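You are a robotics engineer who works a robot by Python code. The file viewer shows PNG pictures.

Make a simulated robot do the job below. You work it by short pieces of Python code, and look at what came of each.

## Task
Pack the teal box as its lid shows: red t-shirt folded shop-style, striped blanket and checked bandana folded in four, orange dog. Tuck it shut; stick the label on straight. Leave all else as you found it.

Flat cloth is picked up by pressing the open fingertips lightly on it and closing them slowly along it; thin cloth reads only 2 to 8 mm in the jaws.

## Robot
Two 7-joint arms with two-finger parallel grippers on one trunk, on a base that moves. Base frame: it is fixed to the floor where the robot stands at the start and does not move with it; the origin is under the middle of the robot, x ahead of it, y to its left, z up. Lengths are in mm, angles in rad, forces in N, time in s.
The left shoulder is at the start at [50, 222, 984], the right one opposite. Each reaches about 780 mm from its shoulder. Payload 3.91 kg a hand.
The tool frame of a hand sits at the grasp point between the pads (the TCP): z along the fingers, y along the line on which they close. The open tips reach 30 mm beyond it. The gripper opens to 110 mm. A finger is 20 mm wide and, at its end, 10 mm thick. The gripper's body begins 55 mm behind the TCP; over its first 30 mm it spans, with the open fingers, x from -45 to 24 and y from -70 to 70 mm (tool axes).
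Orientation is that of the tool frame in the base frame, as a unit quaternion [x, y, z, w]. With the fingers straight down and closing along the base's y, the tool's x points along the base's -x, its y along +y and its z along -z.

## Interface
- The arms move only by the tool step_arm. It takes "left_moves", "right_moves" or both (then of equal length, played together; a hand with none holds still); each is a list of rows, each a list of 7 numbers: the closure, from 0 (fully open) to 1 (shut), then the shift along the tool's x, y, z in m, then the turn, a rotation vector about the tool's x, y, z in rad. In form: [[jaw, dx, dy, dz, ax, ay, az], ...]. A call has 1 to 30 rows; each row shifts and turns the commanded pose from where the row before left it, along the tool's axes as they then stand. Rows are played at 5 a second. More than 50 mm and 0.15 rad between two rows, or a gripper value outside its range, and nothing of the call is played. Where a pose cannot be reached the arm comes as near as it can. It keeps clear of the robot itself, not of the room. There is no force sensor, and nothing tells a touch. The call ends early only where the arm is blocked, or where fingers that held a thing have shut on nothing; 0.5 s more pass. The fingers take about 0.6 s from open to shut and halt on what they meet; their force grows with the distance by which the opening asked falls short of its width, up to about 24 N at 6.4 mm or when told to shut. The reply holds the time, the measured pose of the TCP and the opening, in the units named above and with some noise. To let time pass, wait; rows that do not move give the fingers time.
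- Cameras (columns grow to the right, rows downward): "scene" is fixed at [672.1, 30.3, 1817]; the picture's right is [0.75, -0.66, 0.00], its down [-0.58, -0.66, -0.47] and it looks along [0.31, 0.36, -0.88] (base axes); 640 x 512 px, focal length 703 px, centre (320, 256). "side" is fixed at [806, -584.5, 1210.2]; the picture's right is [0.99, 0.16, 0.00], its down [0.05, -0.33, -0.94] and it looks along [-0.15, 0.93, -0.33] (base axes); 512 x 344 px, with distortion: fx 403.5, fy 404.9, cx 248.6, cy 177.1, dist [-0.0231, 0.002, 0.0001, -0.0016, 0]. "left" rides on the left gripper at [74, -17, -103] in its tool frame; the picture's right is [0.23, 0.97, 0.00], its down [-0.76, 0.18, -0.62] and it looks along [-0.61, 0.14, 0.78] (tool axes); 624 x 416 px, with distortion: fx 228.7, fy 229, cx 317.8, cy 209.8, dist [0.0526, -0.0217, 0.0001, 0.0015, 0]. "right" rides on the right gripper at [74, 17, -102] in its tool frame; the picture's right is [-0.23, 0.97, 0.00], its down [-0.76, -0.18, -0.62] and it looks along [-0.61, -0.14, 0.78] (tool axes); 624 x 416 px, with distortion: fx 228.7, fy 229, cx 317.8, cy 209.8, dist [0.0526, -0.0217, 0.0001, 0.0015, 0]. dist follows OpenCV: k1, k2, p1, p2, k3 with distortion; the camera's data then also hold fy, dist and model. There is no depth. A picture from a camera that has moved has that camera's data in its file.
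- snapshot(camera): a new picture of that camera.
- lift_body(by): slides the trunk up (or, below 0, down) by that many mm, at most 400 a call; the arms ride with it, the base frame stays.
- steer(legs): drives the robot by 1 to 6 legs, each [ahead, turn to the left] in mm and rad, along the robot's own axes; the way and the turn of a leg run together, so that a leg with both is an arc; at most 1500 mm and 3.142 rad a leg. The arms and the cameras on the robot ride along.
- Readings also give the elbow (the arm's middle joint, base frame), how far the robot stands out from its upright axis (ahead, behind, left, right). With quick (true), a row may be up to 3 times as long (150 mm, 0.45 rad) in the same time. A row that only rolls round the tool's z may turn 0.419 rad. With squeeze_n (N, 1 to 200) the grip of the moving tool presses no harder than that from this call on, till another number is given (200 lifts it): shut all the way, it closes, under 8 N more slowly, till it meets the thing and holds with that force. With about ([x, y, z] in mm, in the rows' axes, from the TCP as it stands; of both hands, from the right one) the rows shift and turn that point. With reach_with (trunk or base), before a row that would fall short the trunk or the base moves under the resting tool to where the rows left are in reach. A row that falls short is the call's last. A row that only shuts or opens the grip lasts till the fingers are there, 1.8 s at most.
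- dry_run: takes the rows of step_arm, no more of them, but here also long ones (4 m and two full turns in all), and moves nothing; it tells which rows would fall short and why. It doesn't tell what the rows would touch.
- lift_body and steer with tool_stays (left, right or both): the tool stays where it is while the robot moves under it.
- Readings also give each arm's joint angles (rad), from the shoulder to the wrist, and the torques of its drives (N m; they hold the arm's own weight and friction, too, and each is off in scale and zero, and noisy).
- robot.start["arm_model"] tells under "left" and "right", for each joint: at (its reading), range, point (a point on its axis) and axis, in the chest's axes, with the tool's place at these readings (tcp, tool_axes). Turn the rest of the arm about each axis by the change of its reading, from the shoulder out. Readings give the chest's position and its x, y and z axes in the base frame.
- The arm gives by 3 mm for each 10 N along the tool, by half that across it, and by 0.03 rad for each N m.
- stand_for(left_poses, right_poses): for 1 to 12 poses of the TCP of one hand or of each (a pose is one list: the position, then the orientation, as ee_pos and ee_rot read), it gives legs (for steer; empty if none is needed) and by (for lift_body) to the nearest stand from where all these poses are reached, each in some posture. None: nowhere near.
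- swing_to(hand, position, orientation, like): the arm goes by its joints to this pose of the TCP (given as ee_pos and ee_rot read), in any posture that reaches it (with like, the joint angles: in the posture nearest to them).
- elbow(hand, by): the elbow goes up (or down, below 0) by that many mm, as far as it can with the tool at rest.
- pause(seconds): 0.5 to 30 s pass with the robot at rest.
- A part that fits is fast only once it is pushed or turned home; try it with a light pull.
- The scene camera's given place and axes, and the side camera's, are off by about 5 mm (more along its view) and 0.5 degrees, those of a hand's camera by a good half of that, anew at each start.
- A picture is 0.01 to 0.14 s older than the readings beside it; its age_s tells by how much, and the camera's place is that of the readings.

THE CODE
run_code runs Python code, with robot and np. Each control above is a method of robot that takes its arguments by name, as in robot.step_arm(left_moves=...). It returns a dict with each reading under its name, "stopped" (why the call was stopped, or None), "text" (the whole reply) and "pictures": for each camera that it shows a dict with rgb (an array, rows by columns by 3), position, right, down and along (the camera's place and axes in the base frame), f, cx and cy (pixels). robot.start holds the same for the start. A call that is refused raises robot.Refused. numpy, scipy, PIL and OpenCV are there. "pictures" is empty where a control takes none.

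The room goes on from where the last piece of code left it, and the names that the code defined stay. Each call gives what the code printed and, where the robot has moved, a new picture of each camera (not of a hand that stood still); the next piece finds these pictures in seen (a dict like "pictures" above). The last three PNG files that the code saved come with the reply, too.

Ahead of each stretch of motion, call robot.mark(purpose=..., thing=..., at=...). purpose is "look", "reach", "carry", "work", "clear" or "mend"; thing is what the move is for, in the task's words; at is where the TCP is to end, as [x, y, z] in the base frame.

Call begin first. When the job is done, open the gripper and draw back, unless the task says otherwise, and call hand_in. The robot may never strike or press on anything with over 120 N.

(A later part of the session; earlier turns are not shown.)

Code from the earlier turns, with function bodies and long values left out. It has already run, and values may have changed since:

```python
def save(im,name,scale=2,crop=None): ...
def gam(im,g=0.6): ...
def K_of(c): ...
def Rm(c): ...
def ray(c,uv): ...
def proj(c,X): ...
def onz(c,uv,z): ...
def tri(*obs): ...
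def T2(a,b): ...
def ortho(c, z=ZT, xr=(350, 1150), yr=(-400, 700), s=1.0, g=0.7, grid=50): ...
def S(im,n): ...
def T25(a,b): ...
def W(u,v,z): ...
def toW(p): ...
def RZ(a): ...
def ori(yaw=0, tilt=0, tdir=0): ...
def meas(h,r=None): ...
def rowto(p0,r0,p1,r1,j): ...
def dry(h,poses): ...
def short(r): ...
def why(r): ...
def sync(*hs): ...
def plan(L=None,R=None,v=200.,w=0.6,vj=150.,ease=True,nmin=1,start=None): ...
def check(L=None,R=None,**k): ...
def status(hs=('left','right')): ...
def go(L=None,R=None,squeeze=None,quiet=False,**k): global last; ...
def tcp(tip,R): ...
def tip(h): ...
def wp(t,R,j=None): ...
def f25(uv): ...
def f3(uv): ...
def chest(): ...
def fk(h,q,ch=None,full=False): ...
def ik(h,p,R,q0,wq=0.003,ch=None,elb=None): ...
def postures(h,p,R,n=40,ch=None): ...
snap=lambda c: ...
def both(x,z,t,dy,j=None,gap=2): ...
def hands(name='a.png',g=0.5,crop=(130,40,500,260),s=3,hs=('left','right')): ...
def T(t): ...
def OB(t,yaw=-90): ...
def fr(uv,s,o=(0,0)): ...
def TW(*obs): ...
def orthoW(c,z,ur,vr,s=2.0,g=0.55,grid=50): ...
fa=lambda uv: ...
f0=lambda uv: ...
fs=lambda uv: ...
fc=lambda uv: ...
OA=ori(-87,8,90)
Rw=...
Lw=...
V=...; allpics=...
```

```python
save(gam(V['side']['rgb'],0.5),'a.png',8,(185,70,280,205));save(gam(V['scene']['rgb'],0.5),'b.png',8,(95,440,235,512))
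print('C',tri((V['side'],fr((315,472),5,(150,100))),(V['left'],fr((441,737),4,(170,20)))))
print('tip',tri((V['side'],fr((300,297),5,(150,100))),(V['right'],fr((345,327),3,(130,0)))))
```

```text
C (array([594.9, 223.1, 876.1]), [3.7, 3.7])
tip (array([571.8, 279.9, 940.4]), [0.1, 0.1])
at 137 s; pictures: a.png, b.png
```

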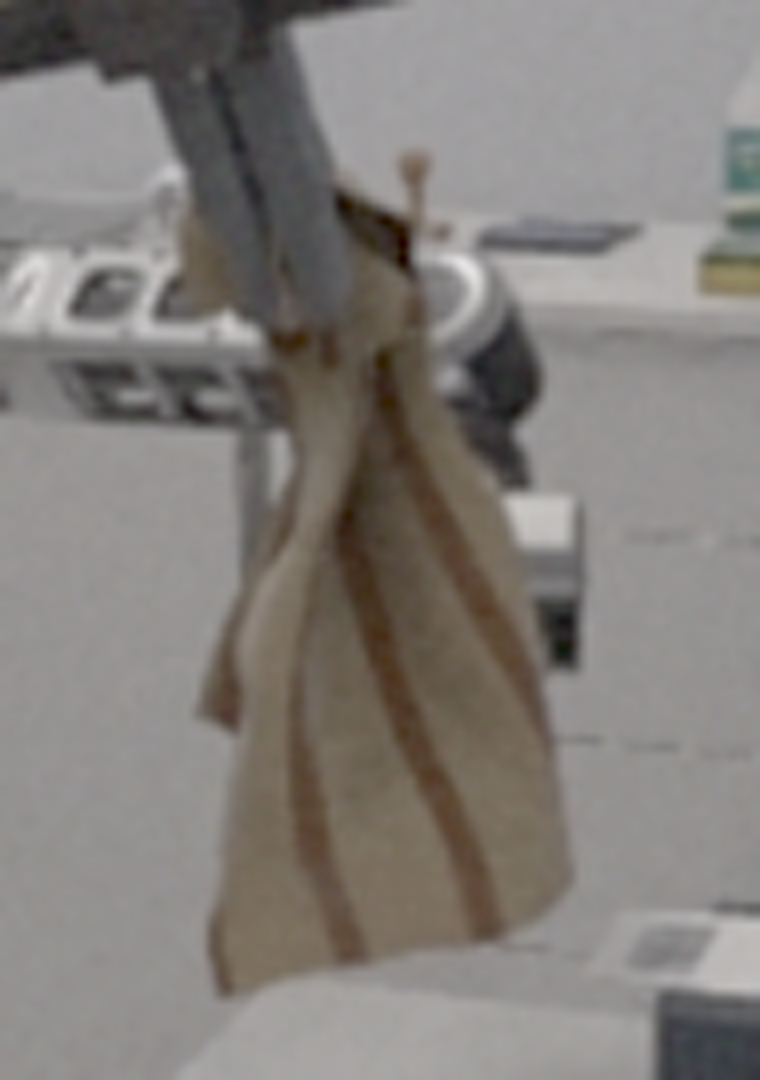

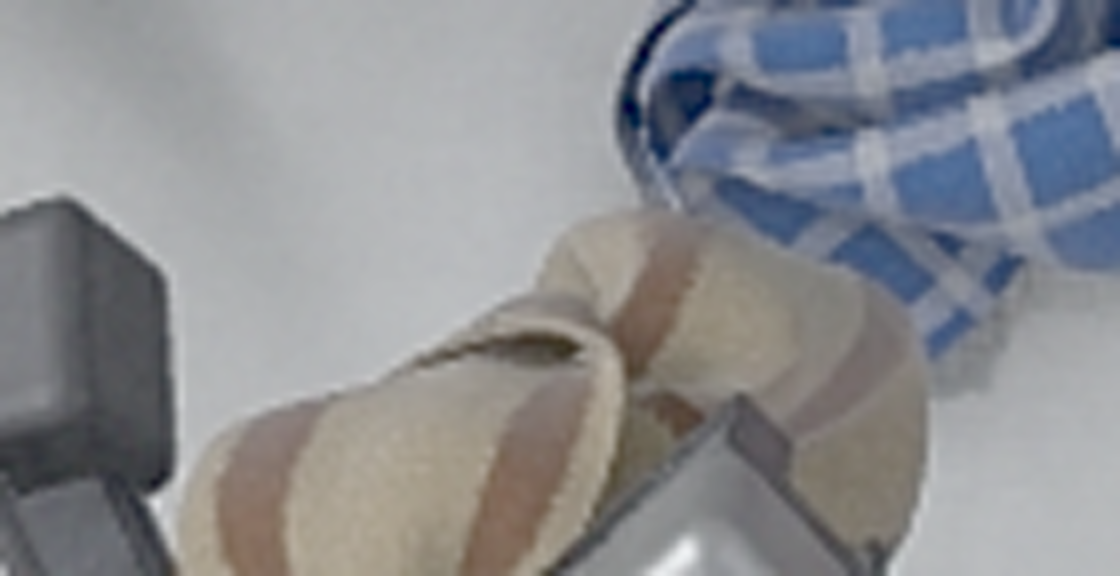

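```python
Rw=[wp((625,205,965),ori(-88,15,65))]
Lw=[wp((585,400,845),ori(-88,55,-88),55)]
if check(L=Lw,R=Rw,v=130):
    robot.mark(purpose="reach",thing="striped blanket",at=[575,300,850])
    go(L=Lw,R=Rw,v=130)
    V=allpics()
    save(gam(V['left']['rgb'],0.55),'a.png',4,(170,20,470,280));save(gam(V['side']['rgb'],0.5),'b.png',7,(175,120,290,260));save(gam(V['right']['rgb'],0.5),'c.png',4,(200,30,420,230))
```

```text
dry 6 rows: every row is in reach
left tcp [584.4 424.1 861.9] err [ 0.26 -0.46 -0.31] rot err mrad [6.03 1.98 2.39] grip 56.4 | q [1.787, 1.709, -1.812, 2.065, 2.436, -1.19, -1.297] | tq [4.42, -1.61, 7.49, -0.27, 0.6, -0.04, -0.05] elbow [307.9, 680.0, 975.0]
right tcp [621.8 198.5 994.1] err [0.08 0.54 0.12] rot err mrad [2.77 1.09 2.46] grip 2.7 | q [1.803, 0.152, -1.182, 1.616, -1.391, 1.724, -0.134] | tq [17.65, 0.93, 6.46, -0.72, -0.06, -0.32, -0.07] elbow [563.0, -107.0, 1060.0]
t 139.7 chest [243.3, 163.7, 984.6]
at 140 s; pictures: scene, right, left, side, a.png, b.png, c.png
```

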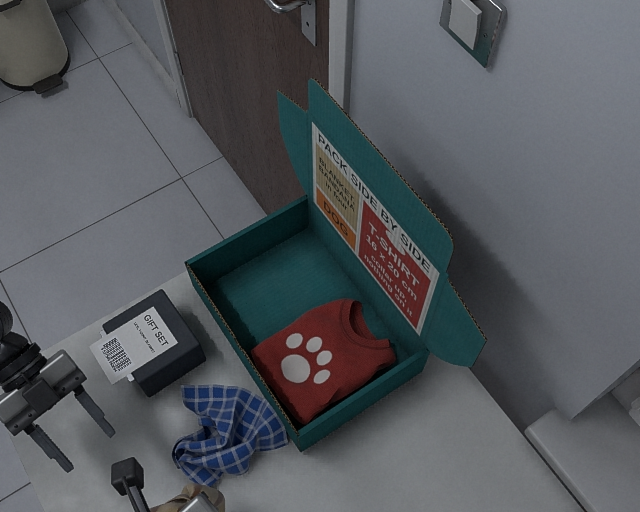

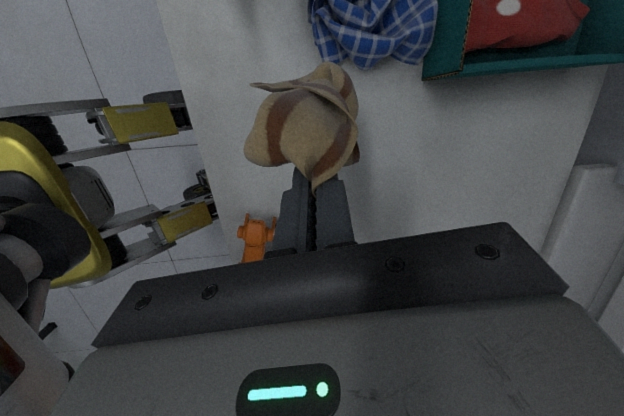

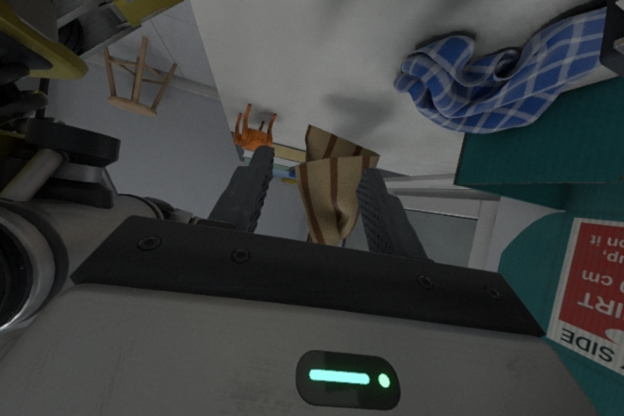

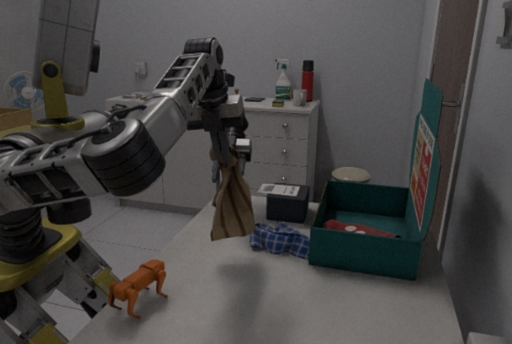

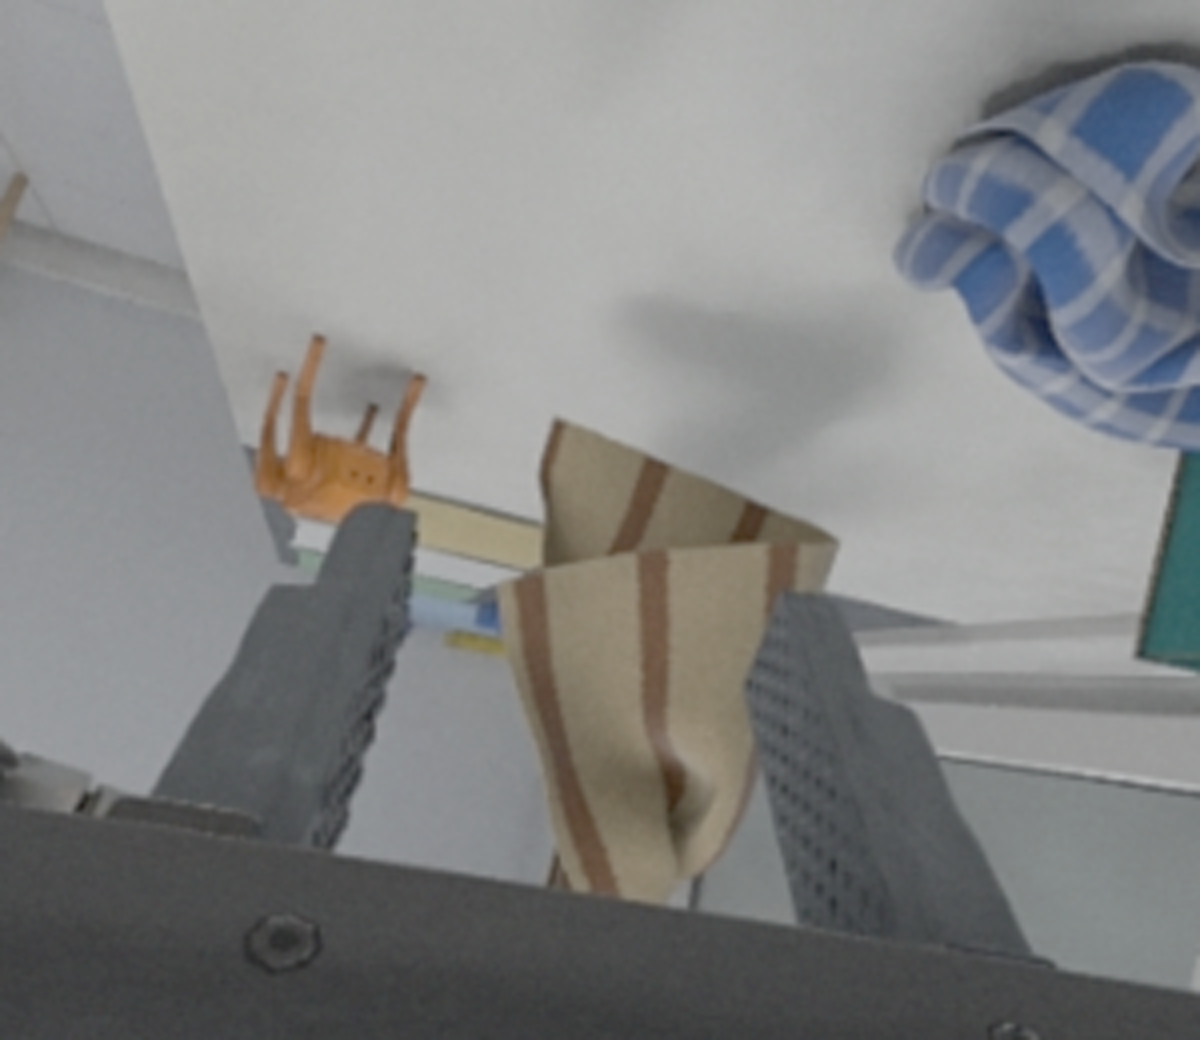

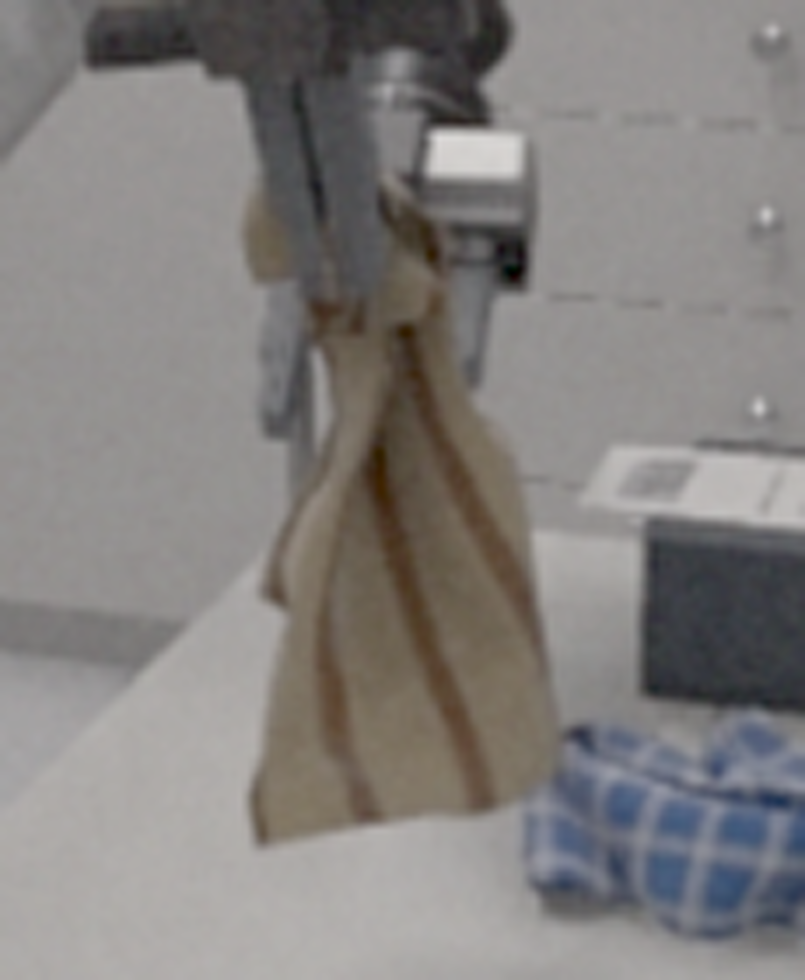

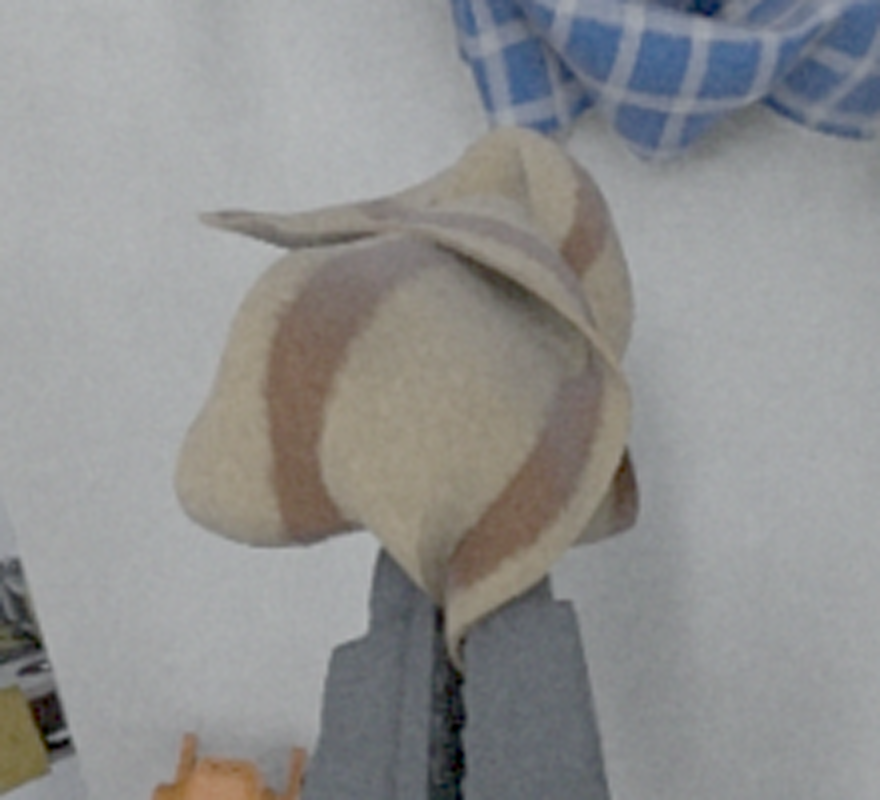

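```python
print('B',tri((V['left'],fr((498,586),4,(170,20))),(V['right'],fr((198,217),4,(200,30)))))
Rw=[wp((560,220,965),ori(-178,15,20))]
Lw=[wp((630,385,850),ori(-90,55,-90),50)]
if check(L=Lw,R=Rw,v=130,w=0.7):
    go(L=Lw,R=Rw,v=130,w=0.7)
    V=allpics()
    save(gam(V['left']['rgb'],0.55),'a.png',4,(170,20,470,280));save(gam(V['side']['rgb'],0.5),'b.png',7,(150,120,290,260));save(gam(V['right']['rgb'],0.5),'c.png',4,(200,30,420,230))
```

```text
B (array([574.8, 278.2, 828.5]), [1.5, 1.5])
dry 13 rows: every row is in reach
left tcp [629.9 409.2 867. ] err [-0.1  -0.37 -0.21] rot err mrad [-0.26 -1.25  0.65] grip 50.2 | q [1.77, 1.518, -1.801, 1.915, 2.485, -1.175, -1.321] | tq [6.99, -1.55, 7.93, 0.02, 0.51, -0.03, -0.04] elbow [363.0, 675.0, 986.0]
right tcp [552.2 217.7 994.4] err [-0.5   0.36  0.42] rot err mrad [ 3.04  2.81 -0.1 ] grip 2.7 | q [2.002, 0.061, -1.276, 1.789, -1.332, 1.716, 1.698] | tq [14.88, 1.81, 5.83, -2.0, -0.31, -0.08, -0.13] elbow [546.0, -78.0, 1114.0]
t 143.2 chest [243.3, 163.7, 983.6]
at 145 s; pictures: scene, right, left, side, a.png, b.png, c.png
```

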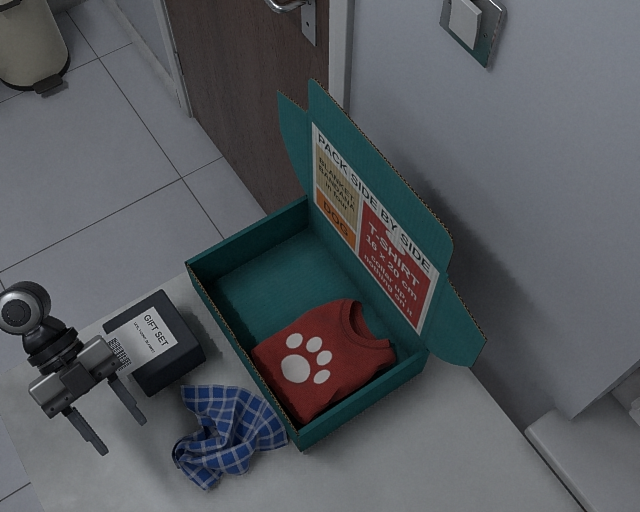

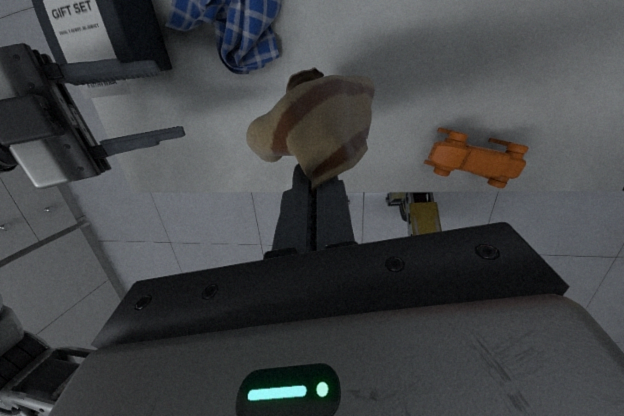

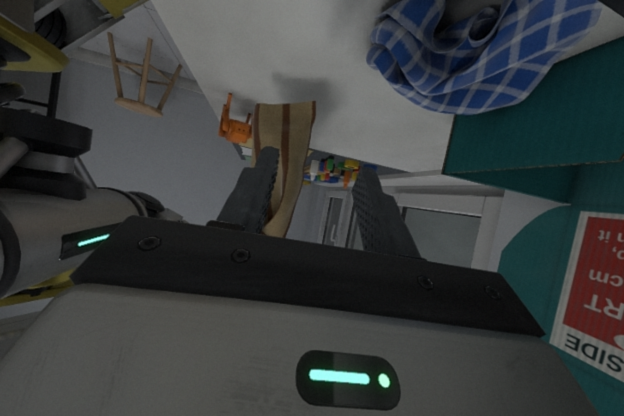

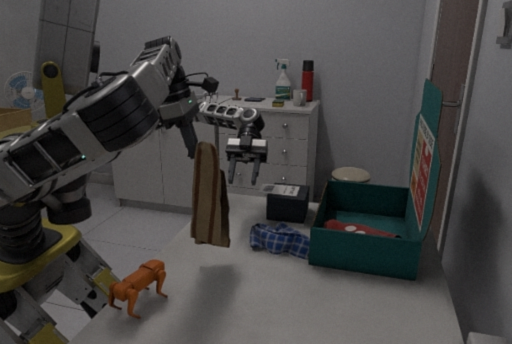

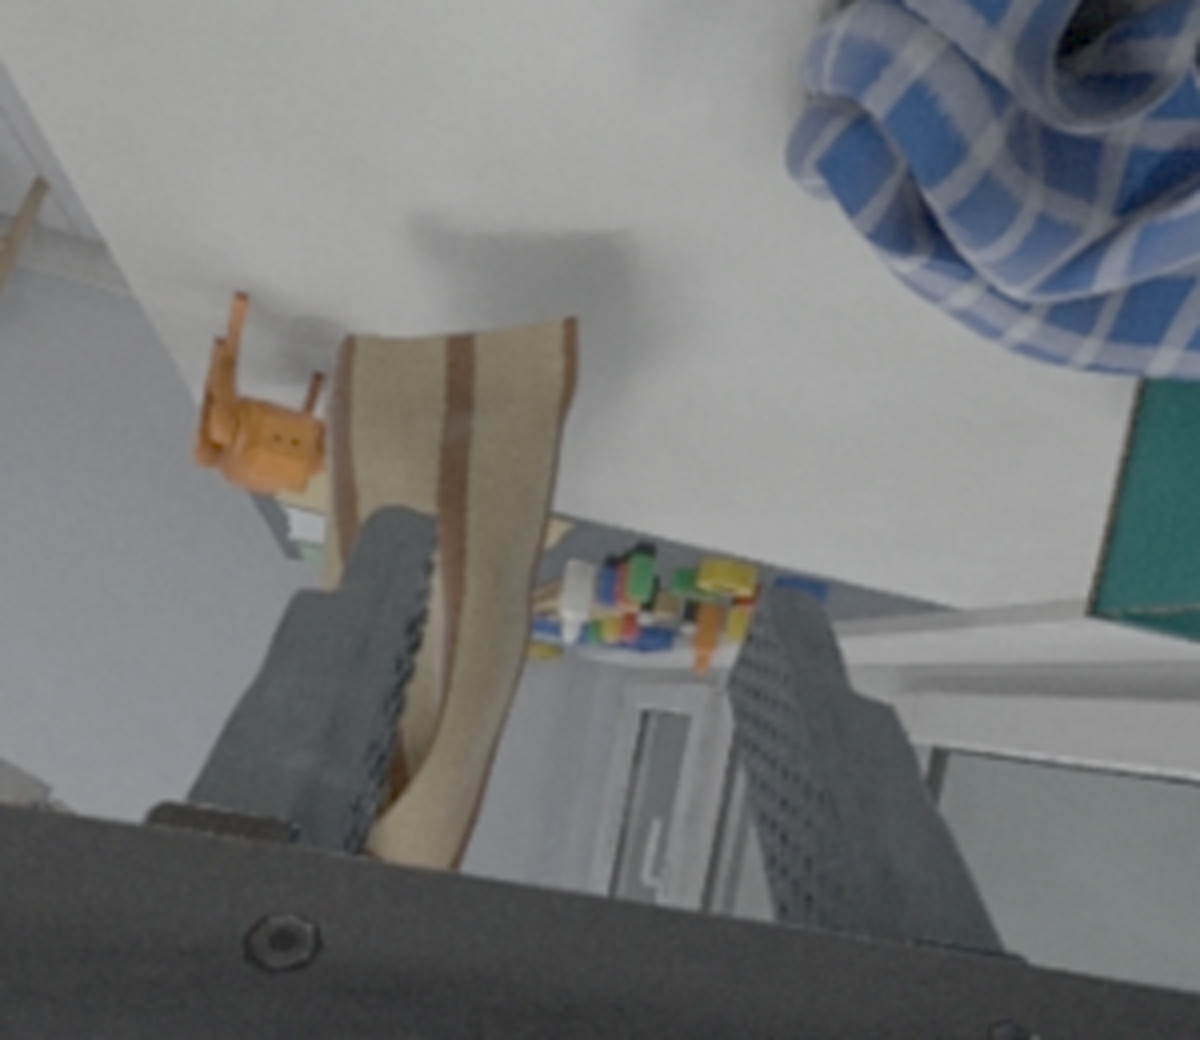

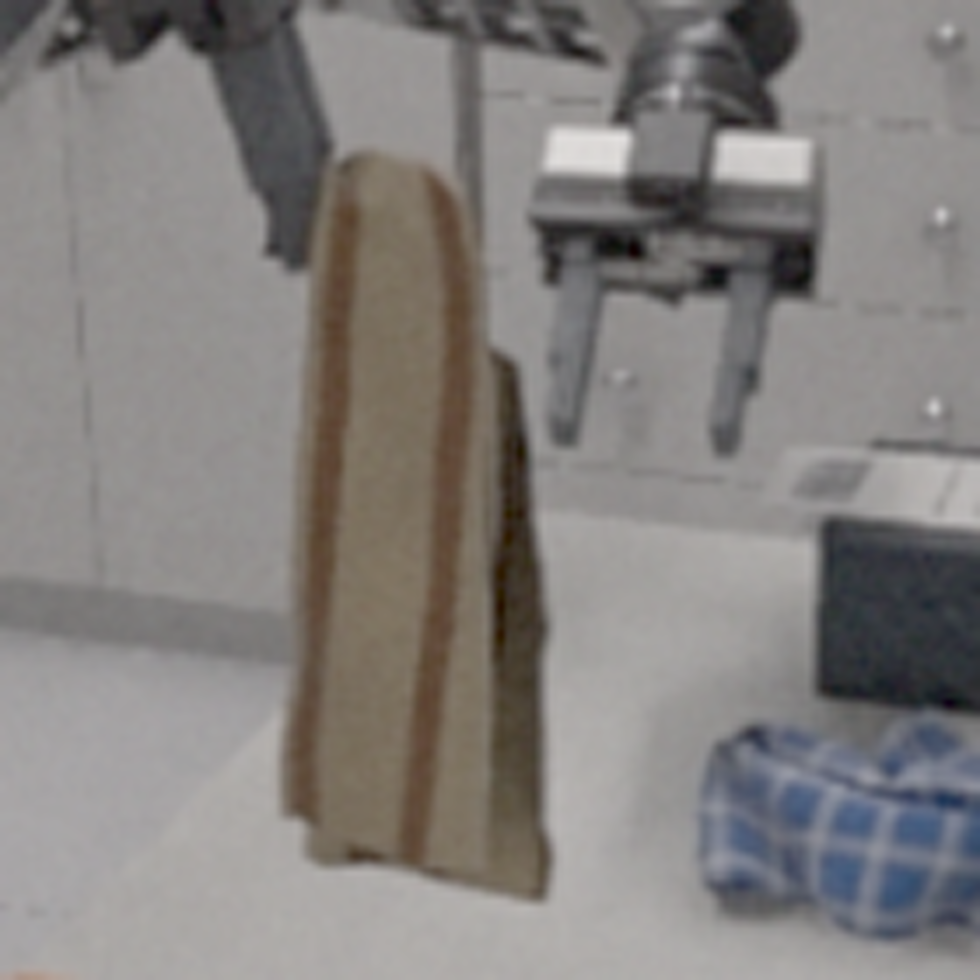

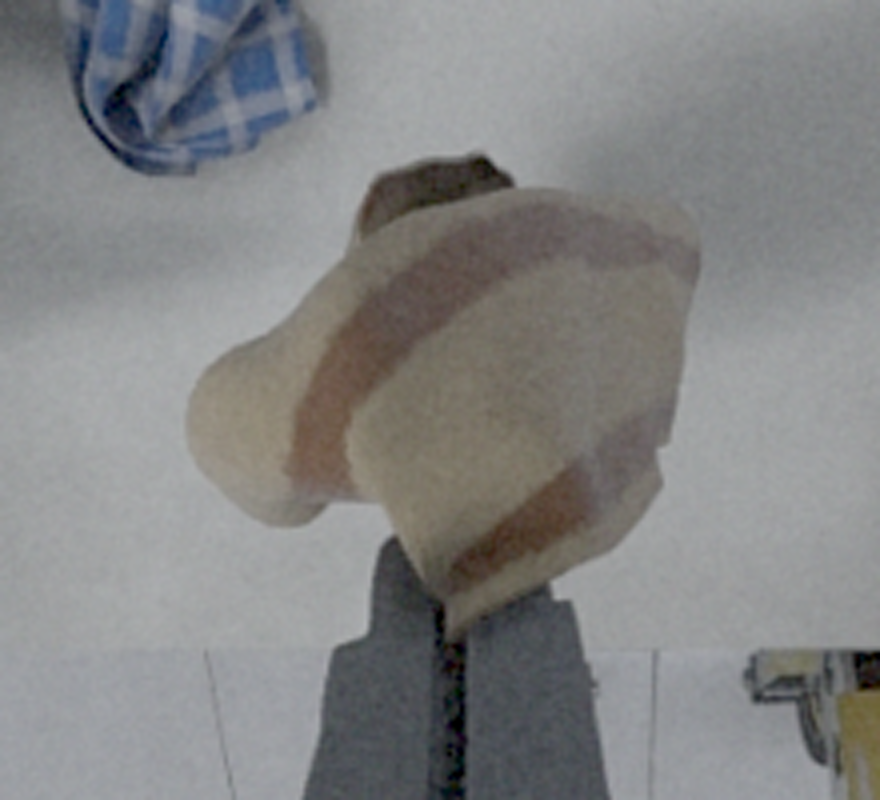

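```python
fl=lambda uv: fr(uv,4,(170,20)); fsd=lambda uv: fr(uv,7,(150,120)); frr=lambda uv: fr(uv,4,(200,30))
print('C',tri((V['left'],fl((576,317))),(V['side'],fsd((546,898)))),tri((V['left'],fl((576,317))),(V['right'],frr((480,155)))))
print('C up',tri((V['left'],fl((576,385))),(V['side'],fsd((550,850)))))
print('B',tri((V['side'],fsd((283,810))),(V['right'],frr((662,482)))))
for y in (200,220,240,260):
    o,v=ray(V['left'],fl((460,333))); p1=o+v*(y-o[1])/v[1]
    o,v=ray(V['left'],fl((345,335))); p2=o+v*(y-o[1])/v[1]
    print(y,p1,p2)
```

```text
C (array([623.6, 230.2, 741.5]), [2.1, 2.1]) (array([634.7, 232.4, 743.1]), [9.2, 9.2])
C up (array([626.8, 227.1, 761.2]), [2.9, 2.9])
B (array([541.4, 183.8, 792.5]), [5.8, 5.8])
200 [588.27 200.   743.66] [550.5 200.  753.7]
220 [589.76 220.   750.92] [554.23 220.   760.36]
240 [591.24 240.   758.18] [557.97 240.   767.02]
260 [592.73 260.   765.44] [561.7  260.   773.69]
at 145 s; pictures: none, as the robot has not moved
```

```python
Rw=[wp((595,215,1020),ori(-123,16,68)),wp((631,213,1070),ori(-68,19,112))]
Lw=[wp((615,380,852),ori(-90,68,-90),50),wp((600,365,853),ori(-90,80,-90),50)]
if check(L=Lw,R=Rw,v=130,w=0.6):
    go(L=Lw,R=Rw,v=130,w=0.6)
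    V=allpics()
    save(gam(V['left']['rgb'],0.55),'a.png',4,(170,20,470,280));save(gam(V['side']['rgb'],0.5),'b.png',7,(160,75,300,225));save(gam(V['right']['rgb'],0.5),'c.png',4,(200,30,420,230))
```

```text
dry 18 rows: every row is in reach
left tcp [599.2 394.5 858.7] err [-0.8  -0.04  0.49] rot err mrad [0.63 0.73 3.07] grip 50.2 | q [-0.035, 0.784, 0.335, 1.941, 2.22, -1.546, -1.101] | tq [6.59, 5.94, 5.39, 2.85, 0.67, 0.1, -0.08] elbow [334.0, 595.0, 777.0]
right tcp [ 633.8  204.4 1098.5] err [-0.86  0.46  0.13] rot err mrad [ 4.69 -2.9   0.51] grip 2.7 | q [2.061, 0.038, -1.232, 1.082, -1.007, 1.843, -0.712] | tq [17.46, 2.36, 5.03, -0.94, 0.17, -0.35, -0.04] elbow [538.0, -71.0, 1130.0]
t 152.5 chest [243.3, 163.7, 983.3]
at 154 s; pictures: scene, right, left, side, a.png, b.png, c.png
```

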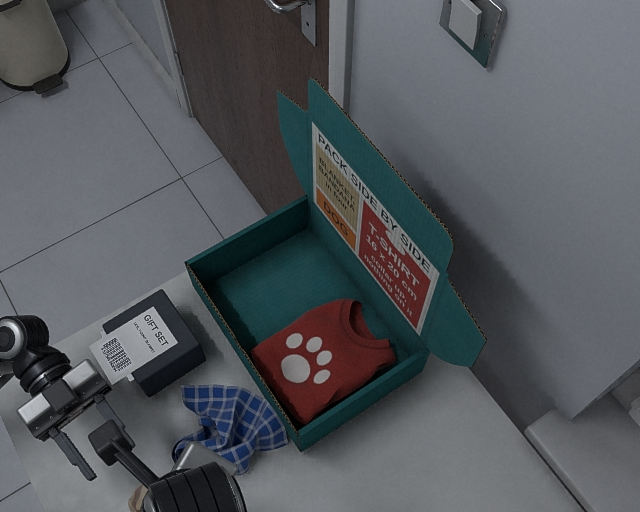

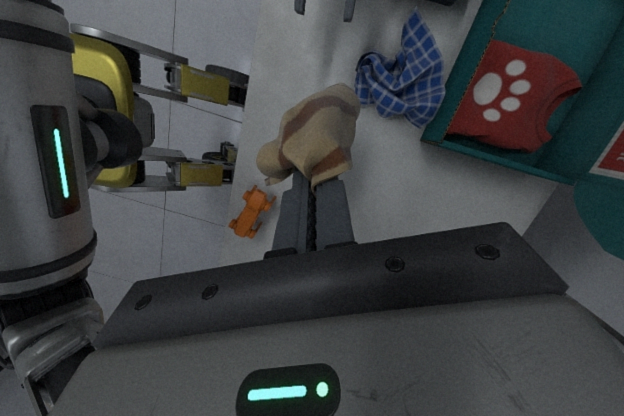

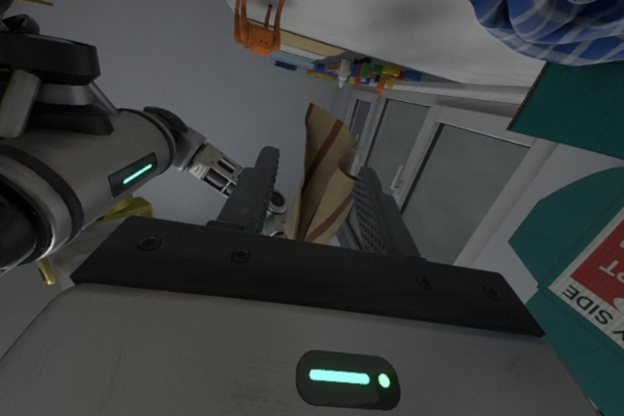

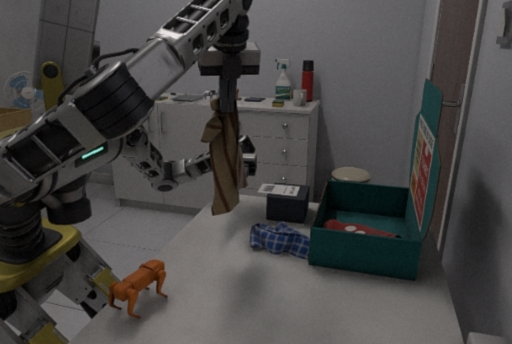

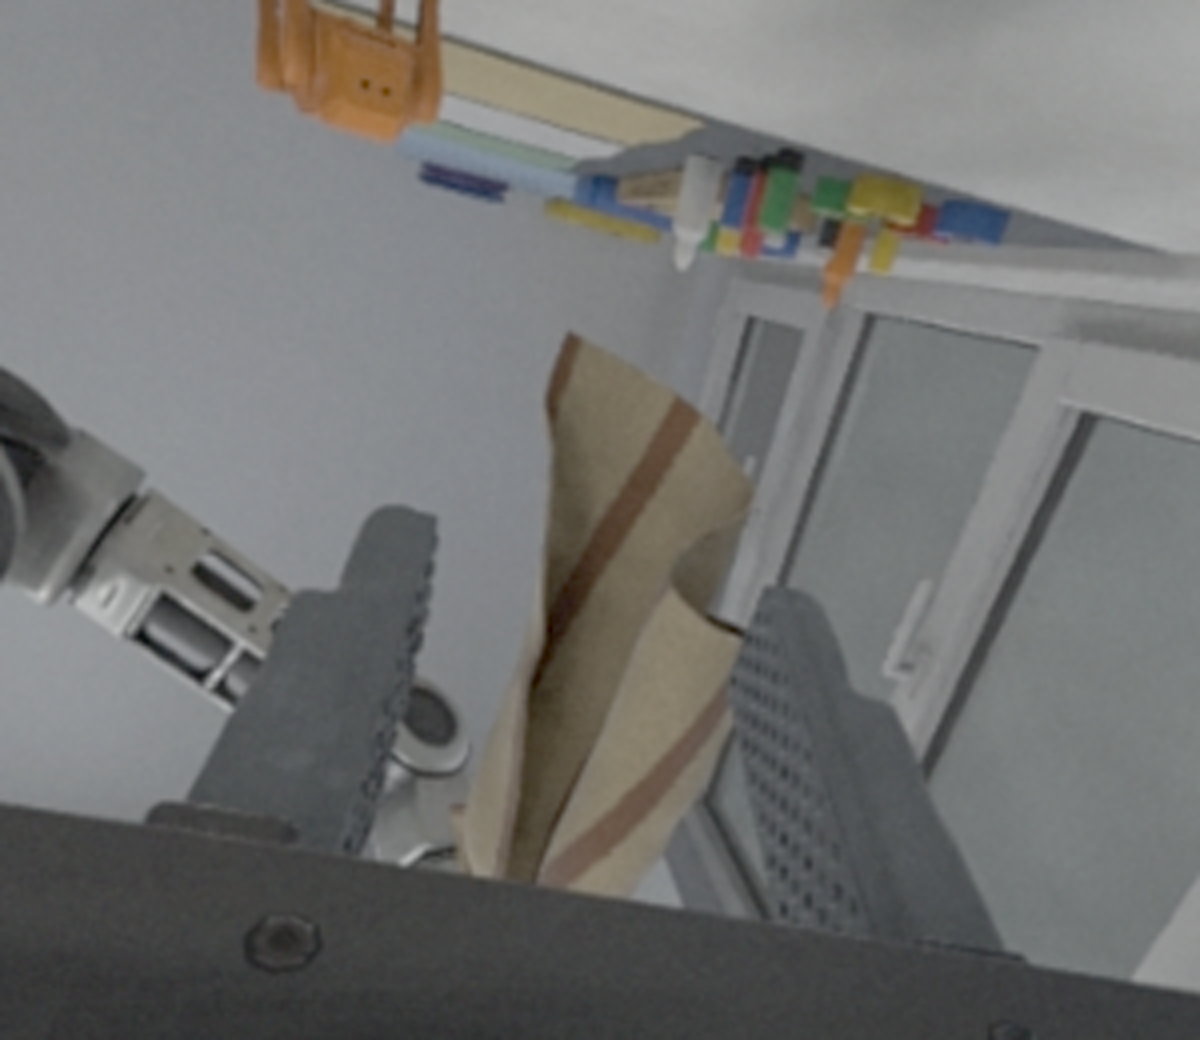

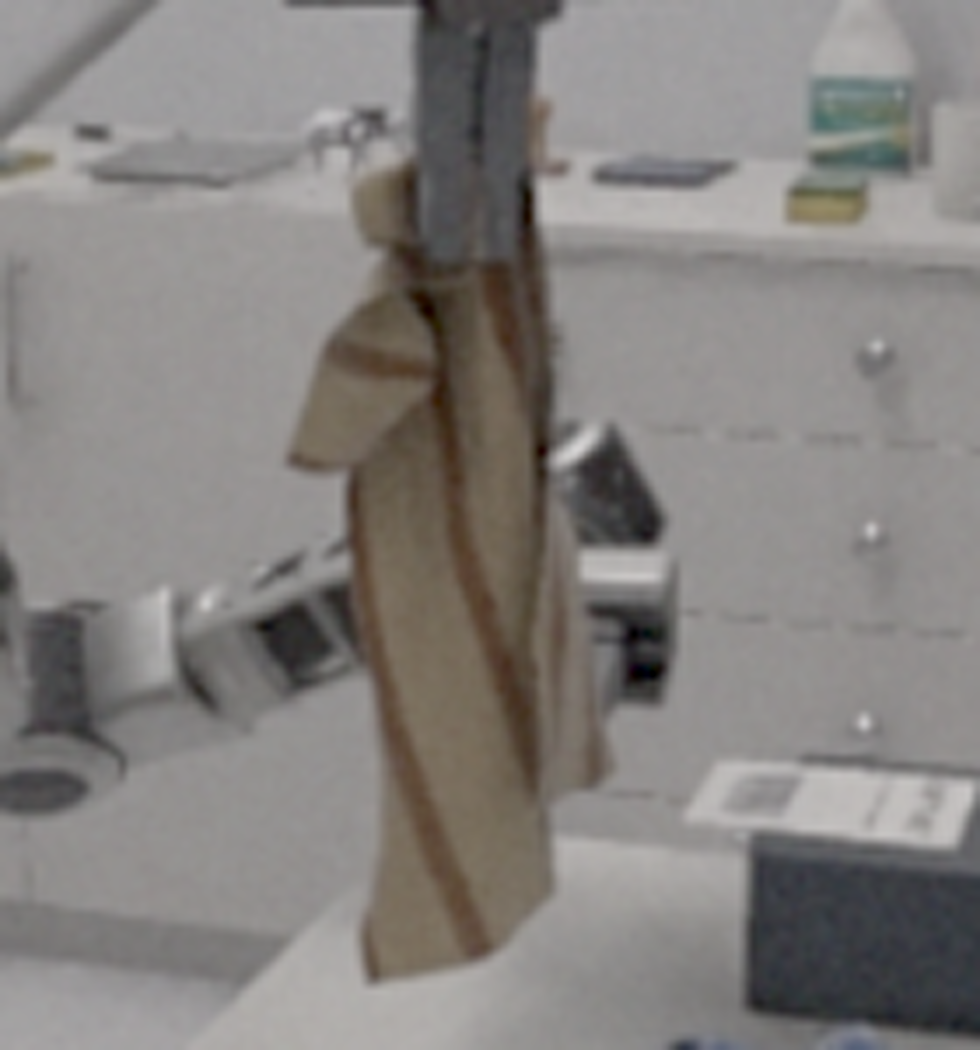

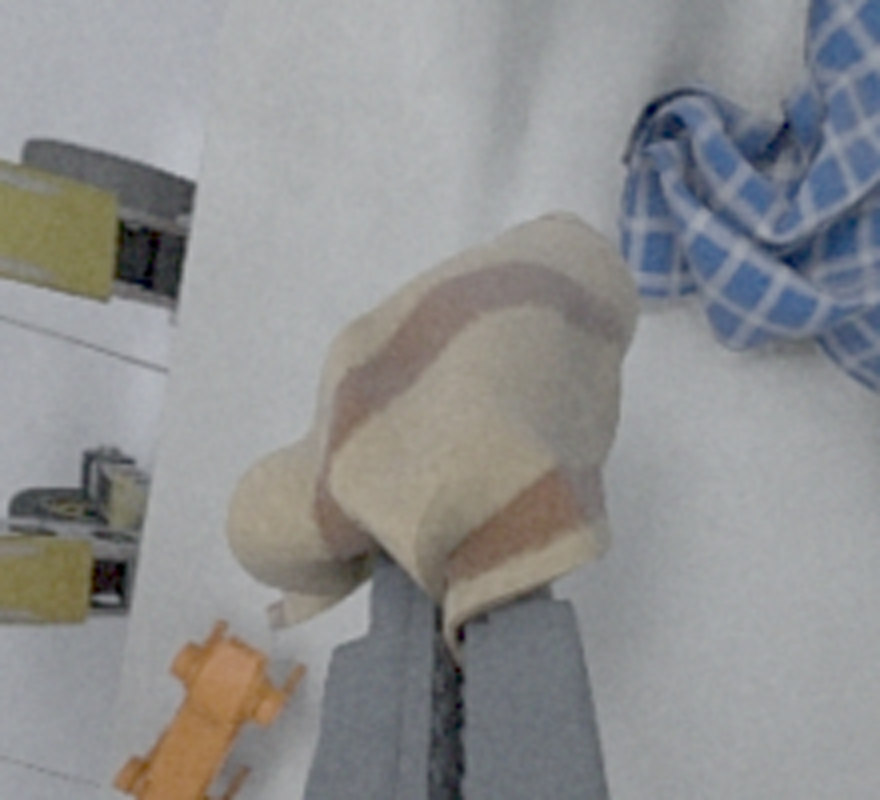

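```python
V=allpics()
save(gam(V['left']['rgb'],0.55),'a.png',7,(270,90,400,250));save(gam(V['side']['rgb'],0.5),'b.png',11,(190,95,265,220))
fsd=lambda uv: fr(uv,7,(160,75))
print('C',tri((V['left'],fl((572,332))),(V['side'],fsd((372,983)))))
print('B approx',tri((V['left'],fl((760,640))),(V['side'],fsd((612,772)))))
print('D',tri((V['right'],frr((270,615))),(V['side'],fsd((288,462)))))
```

```text
C (array([591.2, 227.8, 823.1]), [2.6, 2.6])
B approx (array([660.8, 268.3, 885.3]), [1.4, 1.4])
D (array([ 581.4,  182.3, 1008.7]), [0.2, 0.2])
at 154 s; pictures: a.png, b.png
```

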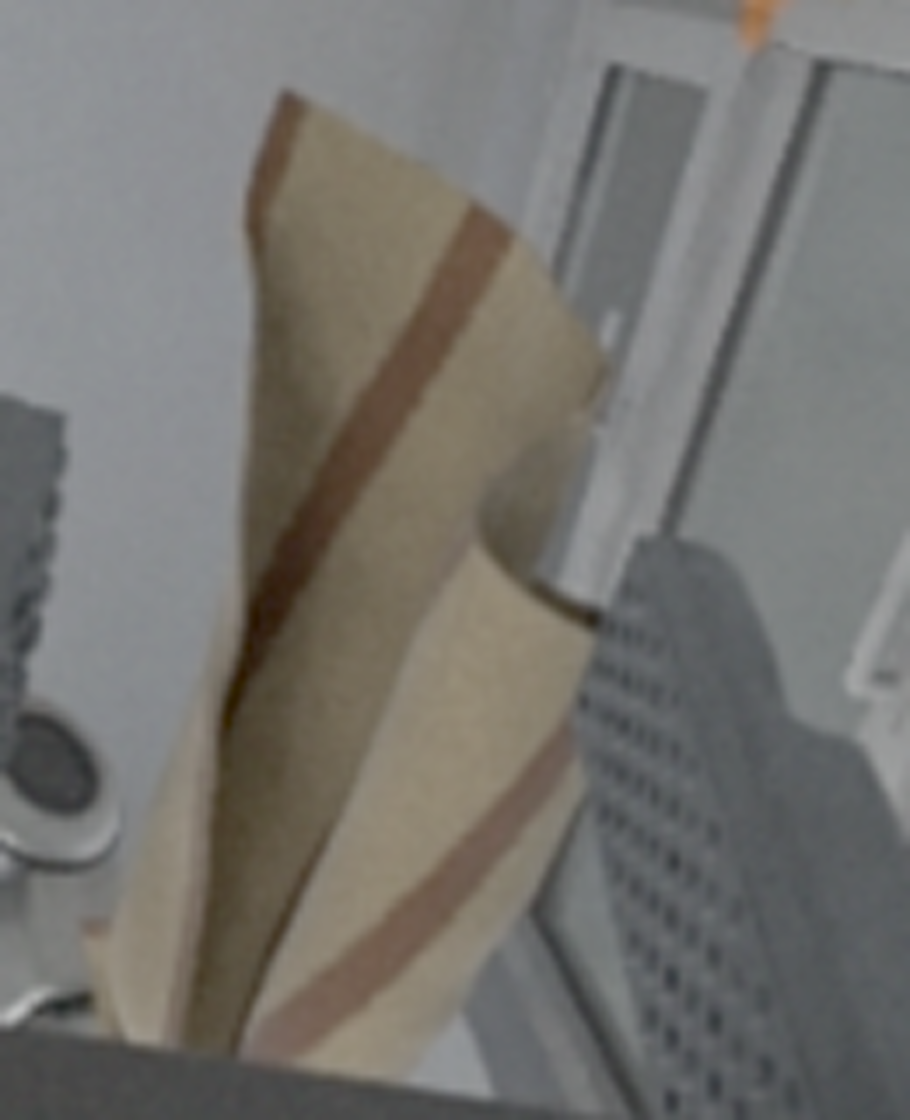

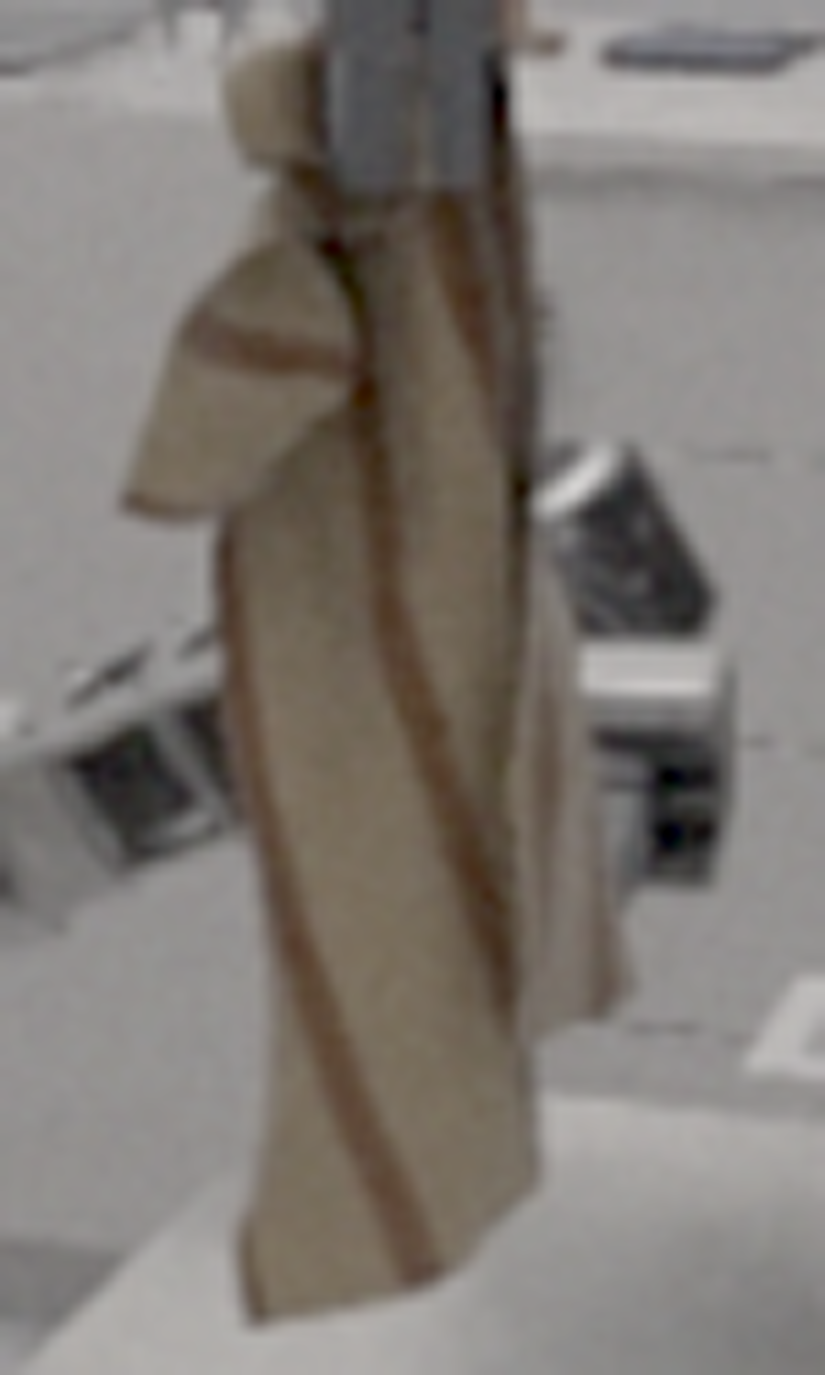

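```python
Lw=[wp((662,330,890),ori(-92,78,-92),60)]
if check(L=Lw):
    go(L=Lw,v=110)
    V=allpics()
    save(gam(V['left']['rgb'],0.55),'a.png',5,(220,60,420,260));save(gam(V['side']['rgb'],0.5),'b.png',11,(190,95,275,220));save(gam(V['right']['rgb'],0.5),'c.png',4,(230,10,450,210))
```

```text
dry 4 rows: every row is in reach
left tcp [663.2 358.8 896.3] err [ 0.18 -0.53  0.06] rot err mrad [-4.05 -1.03 -2.42] grip 59.1 | q [0.387, 0.787, 0.021, 1.78, 2.157, -1.52, -1.0] | tq [9.5, 4.96, 6.05, 3.08, 0.66, 0.24, -0.02] elbow [420.0, 586.0, 797.0]
t 155.5 chest [243.3, 163.7, 983.4]
at 155 s; pictures: scene, left, side, a.png, b.png, c.png
```

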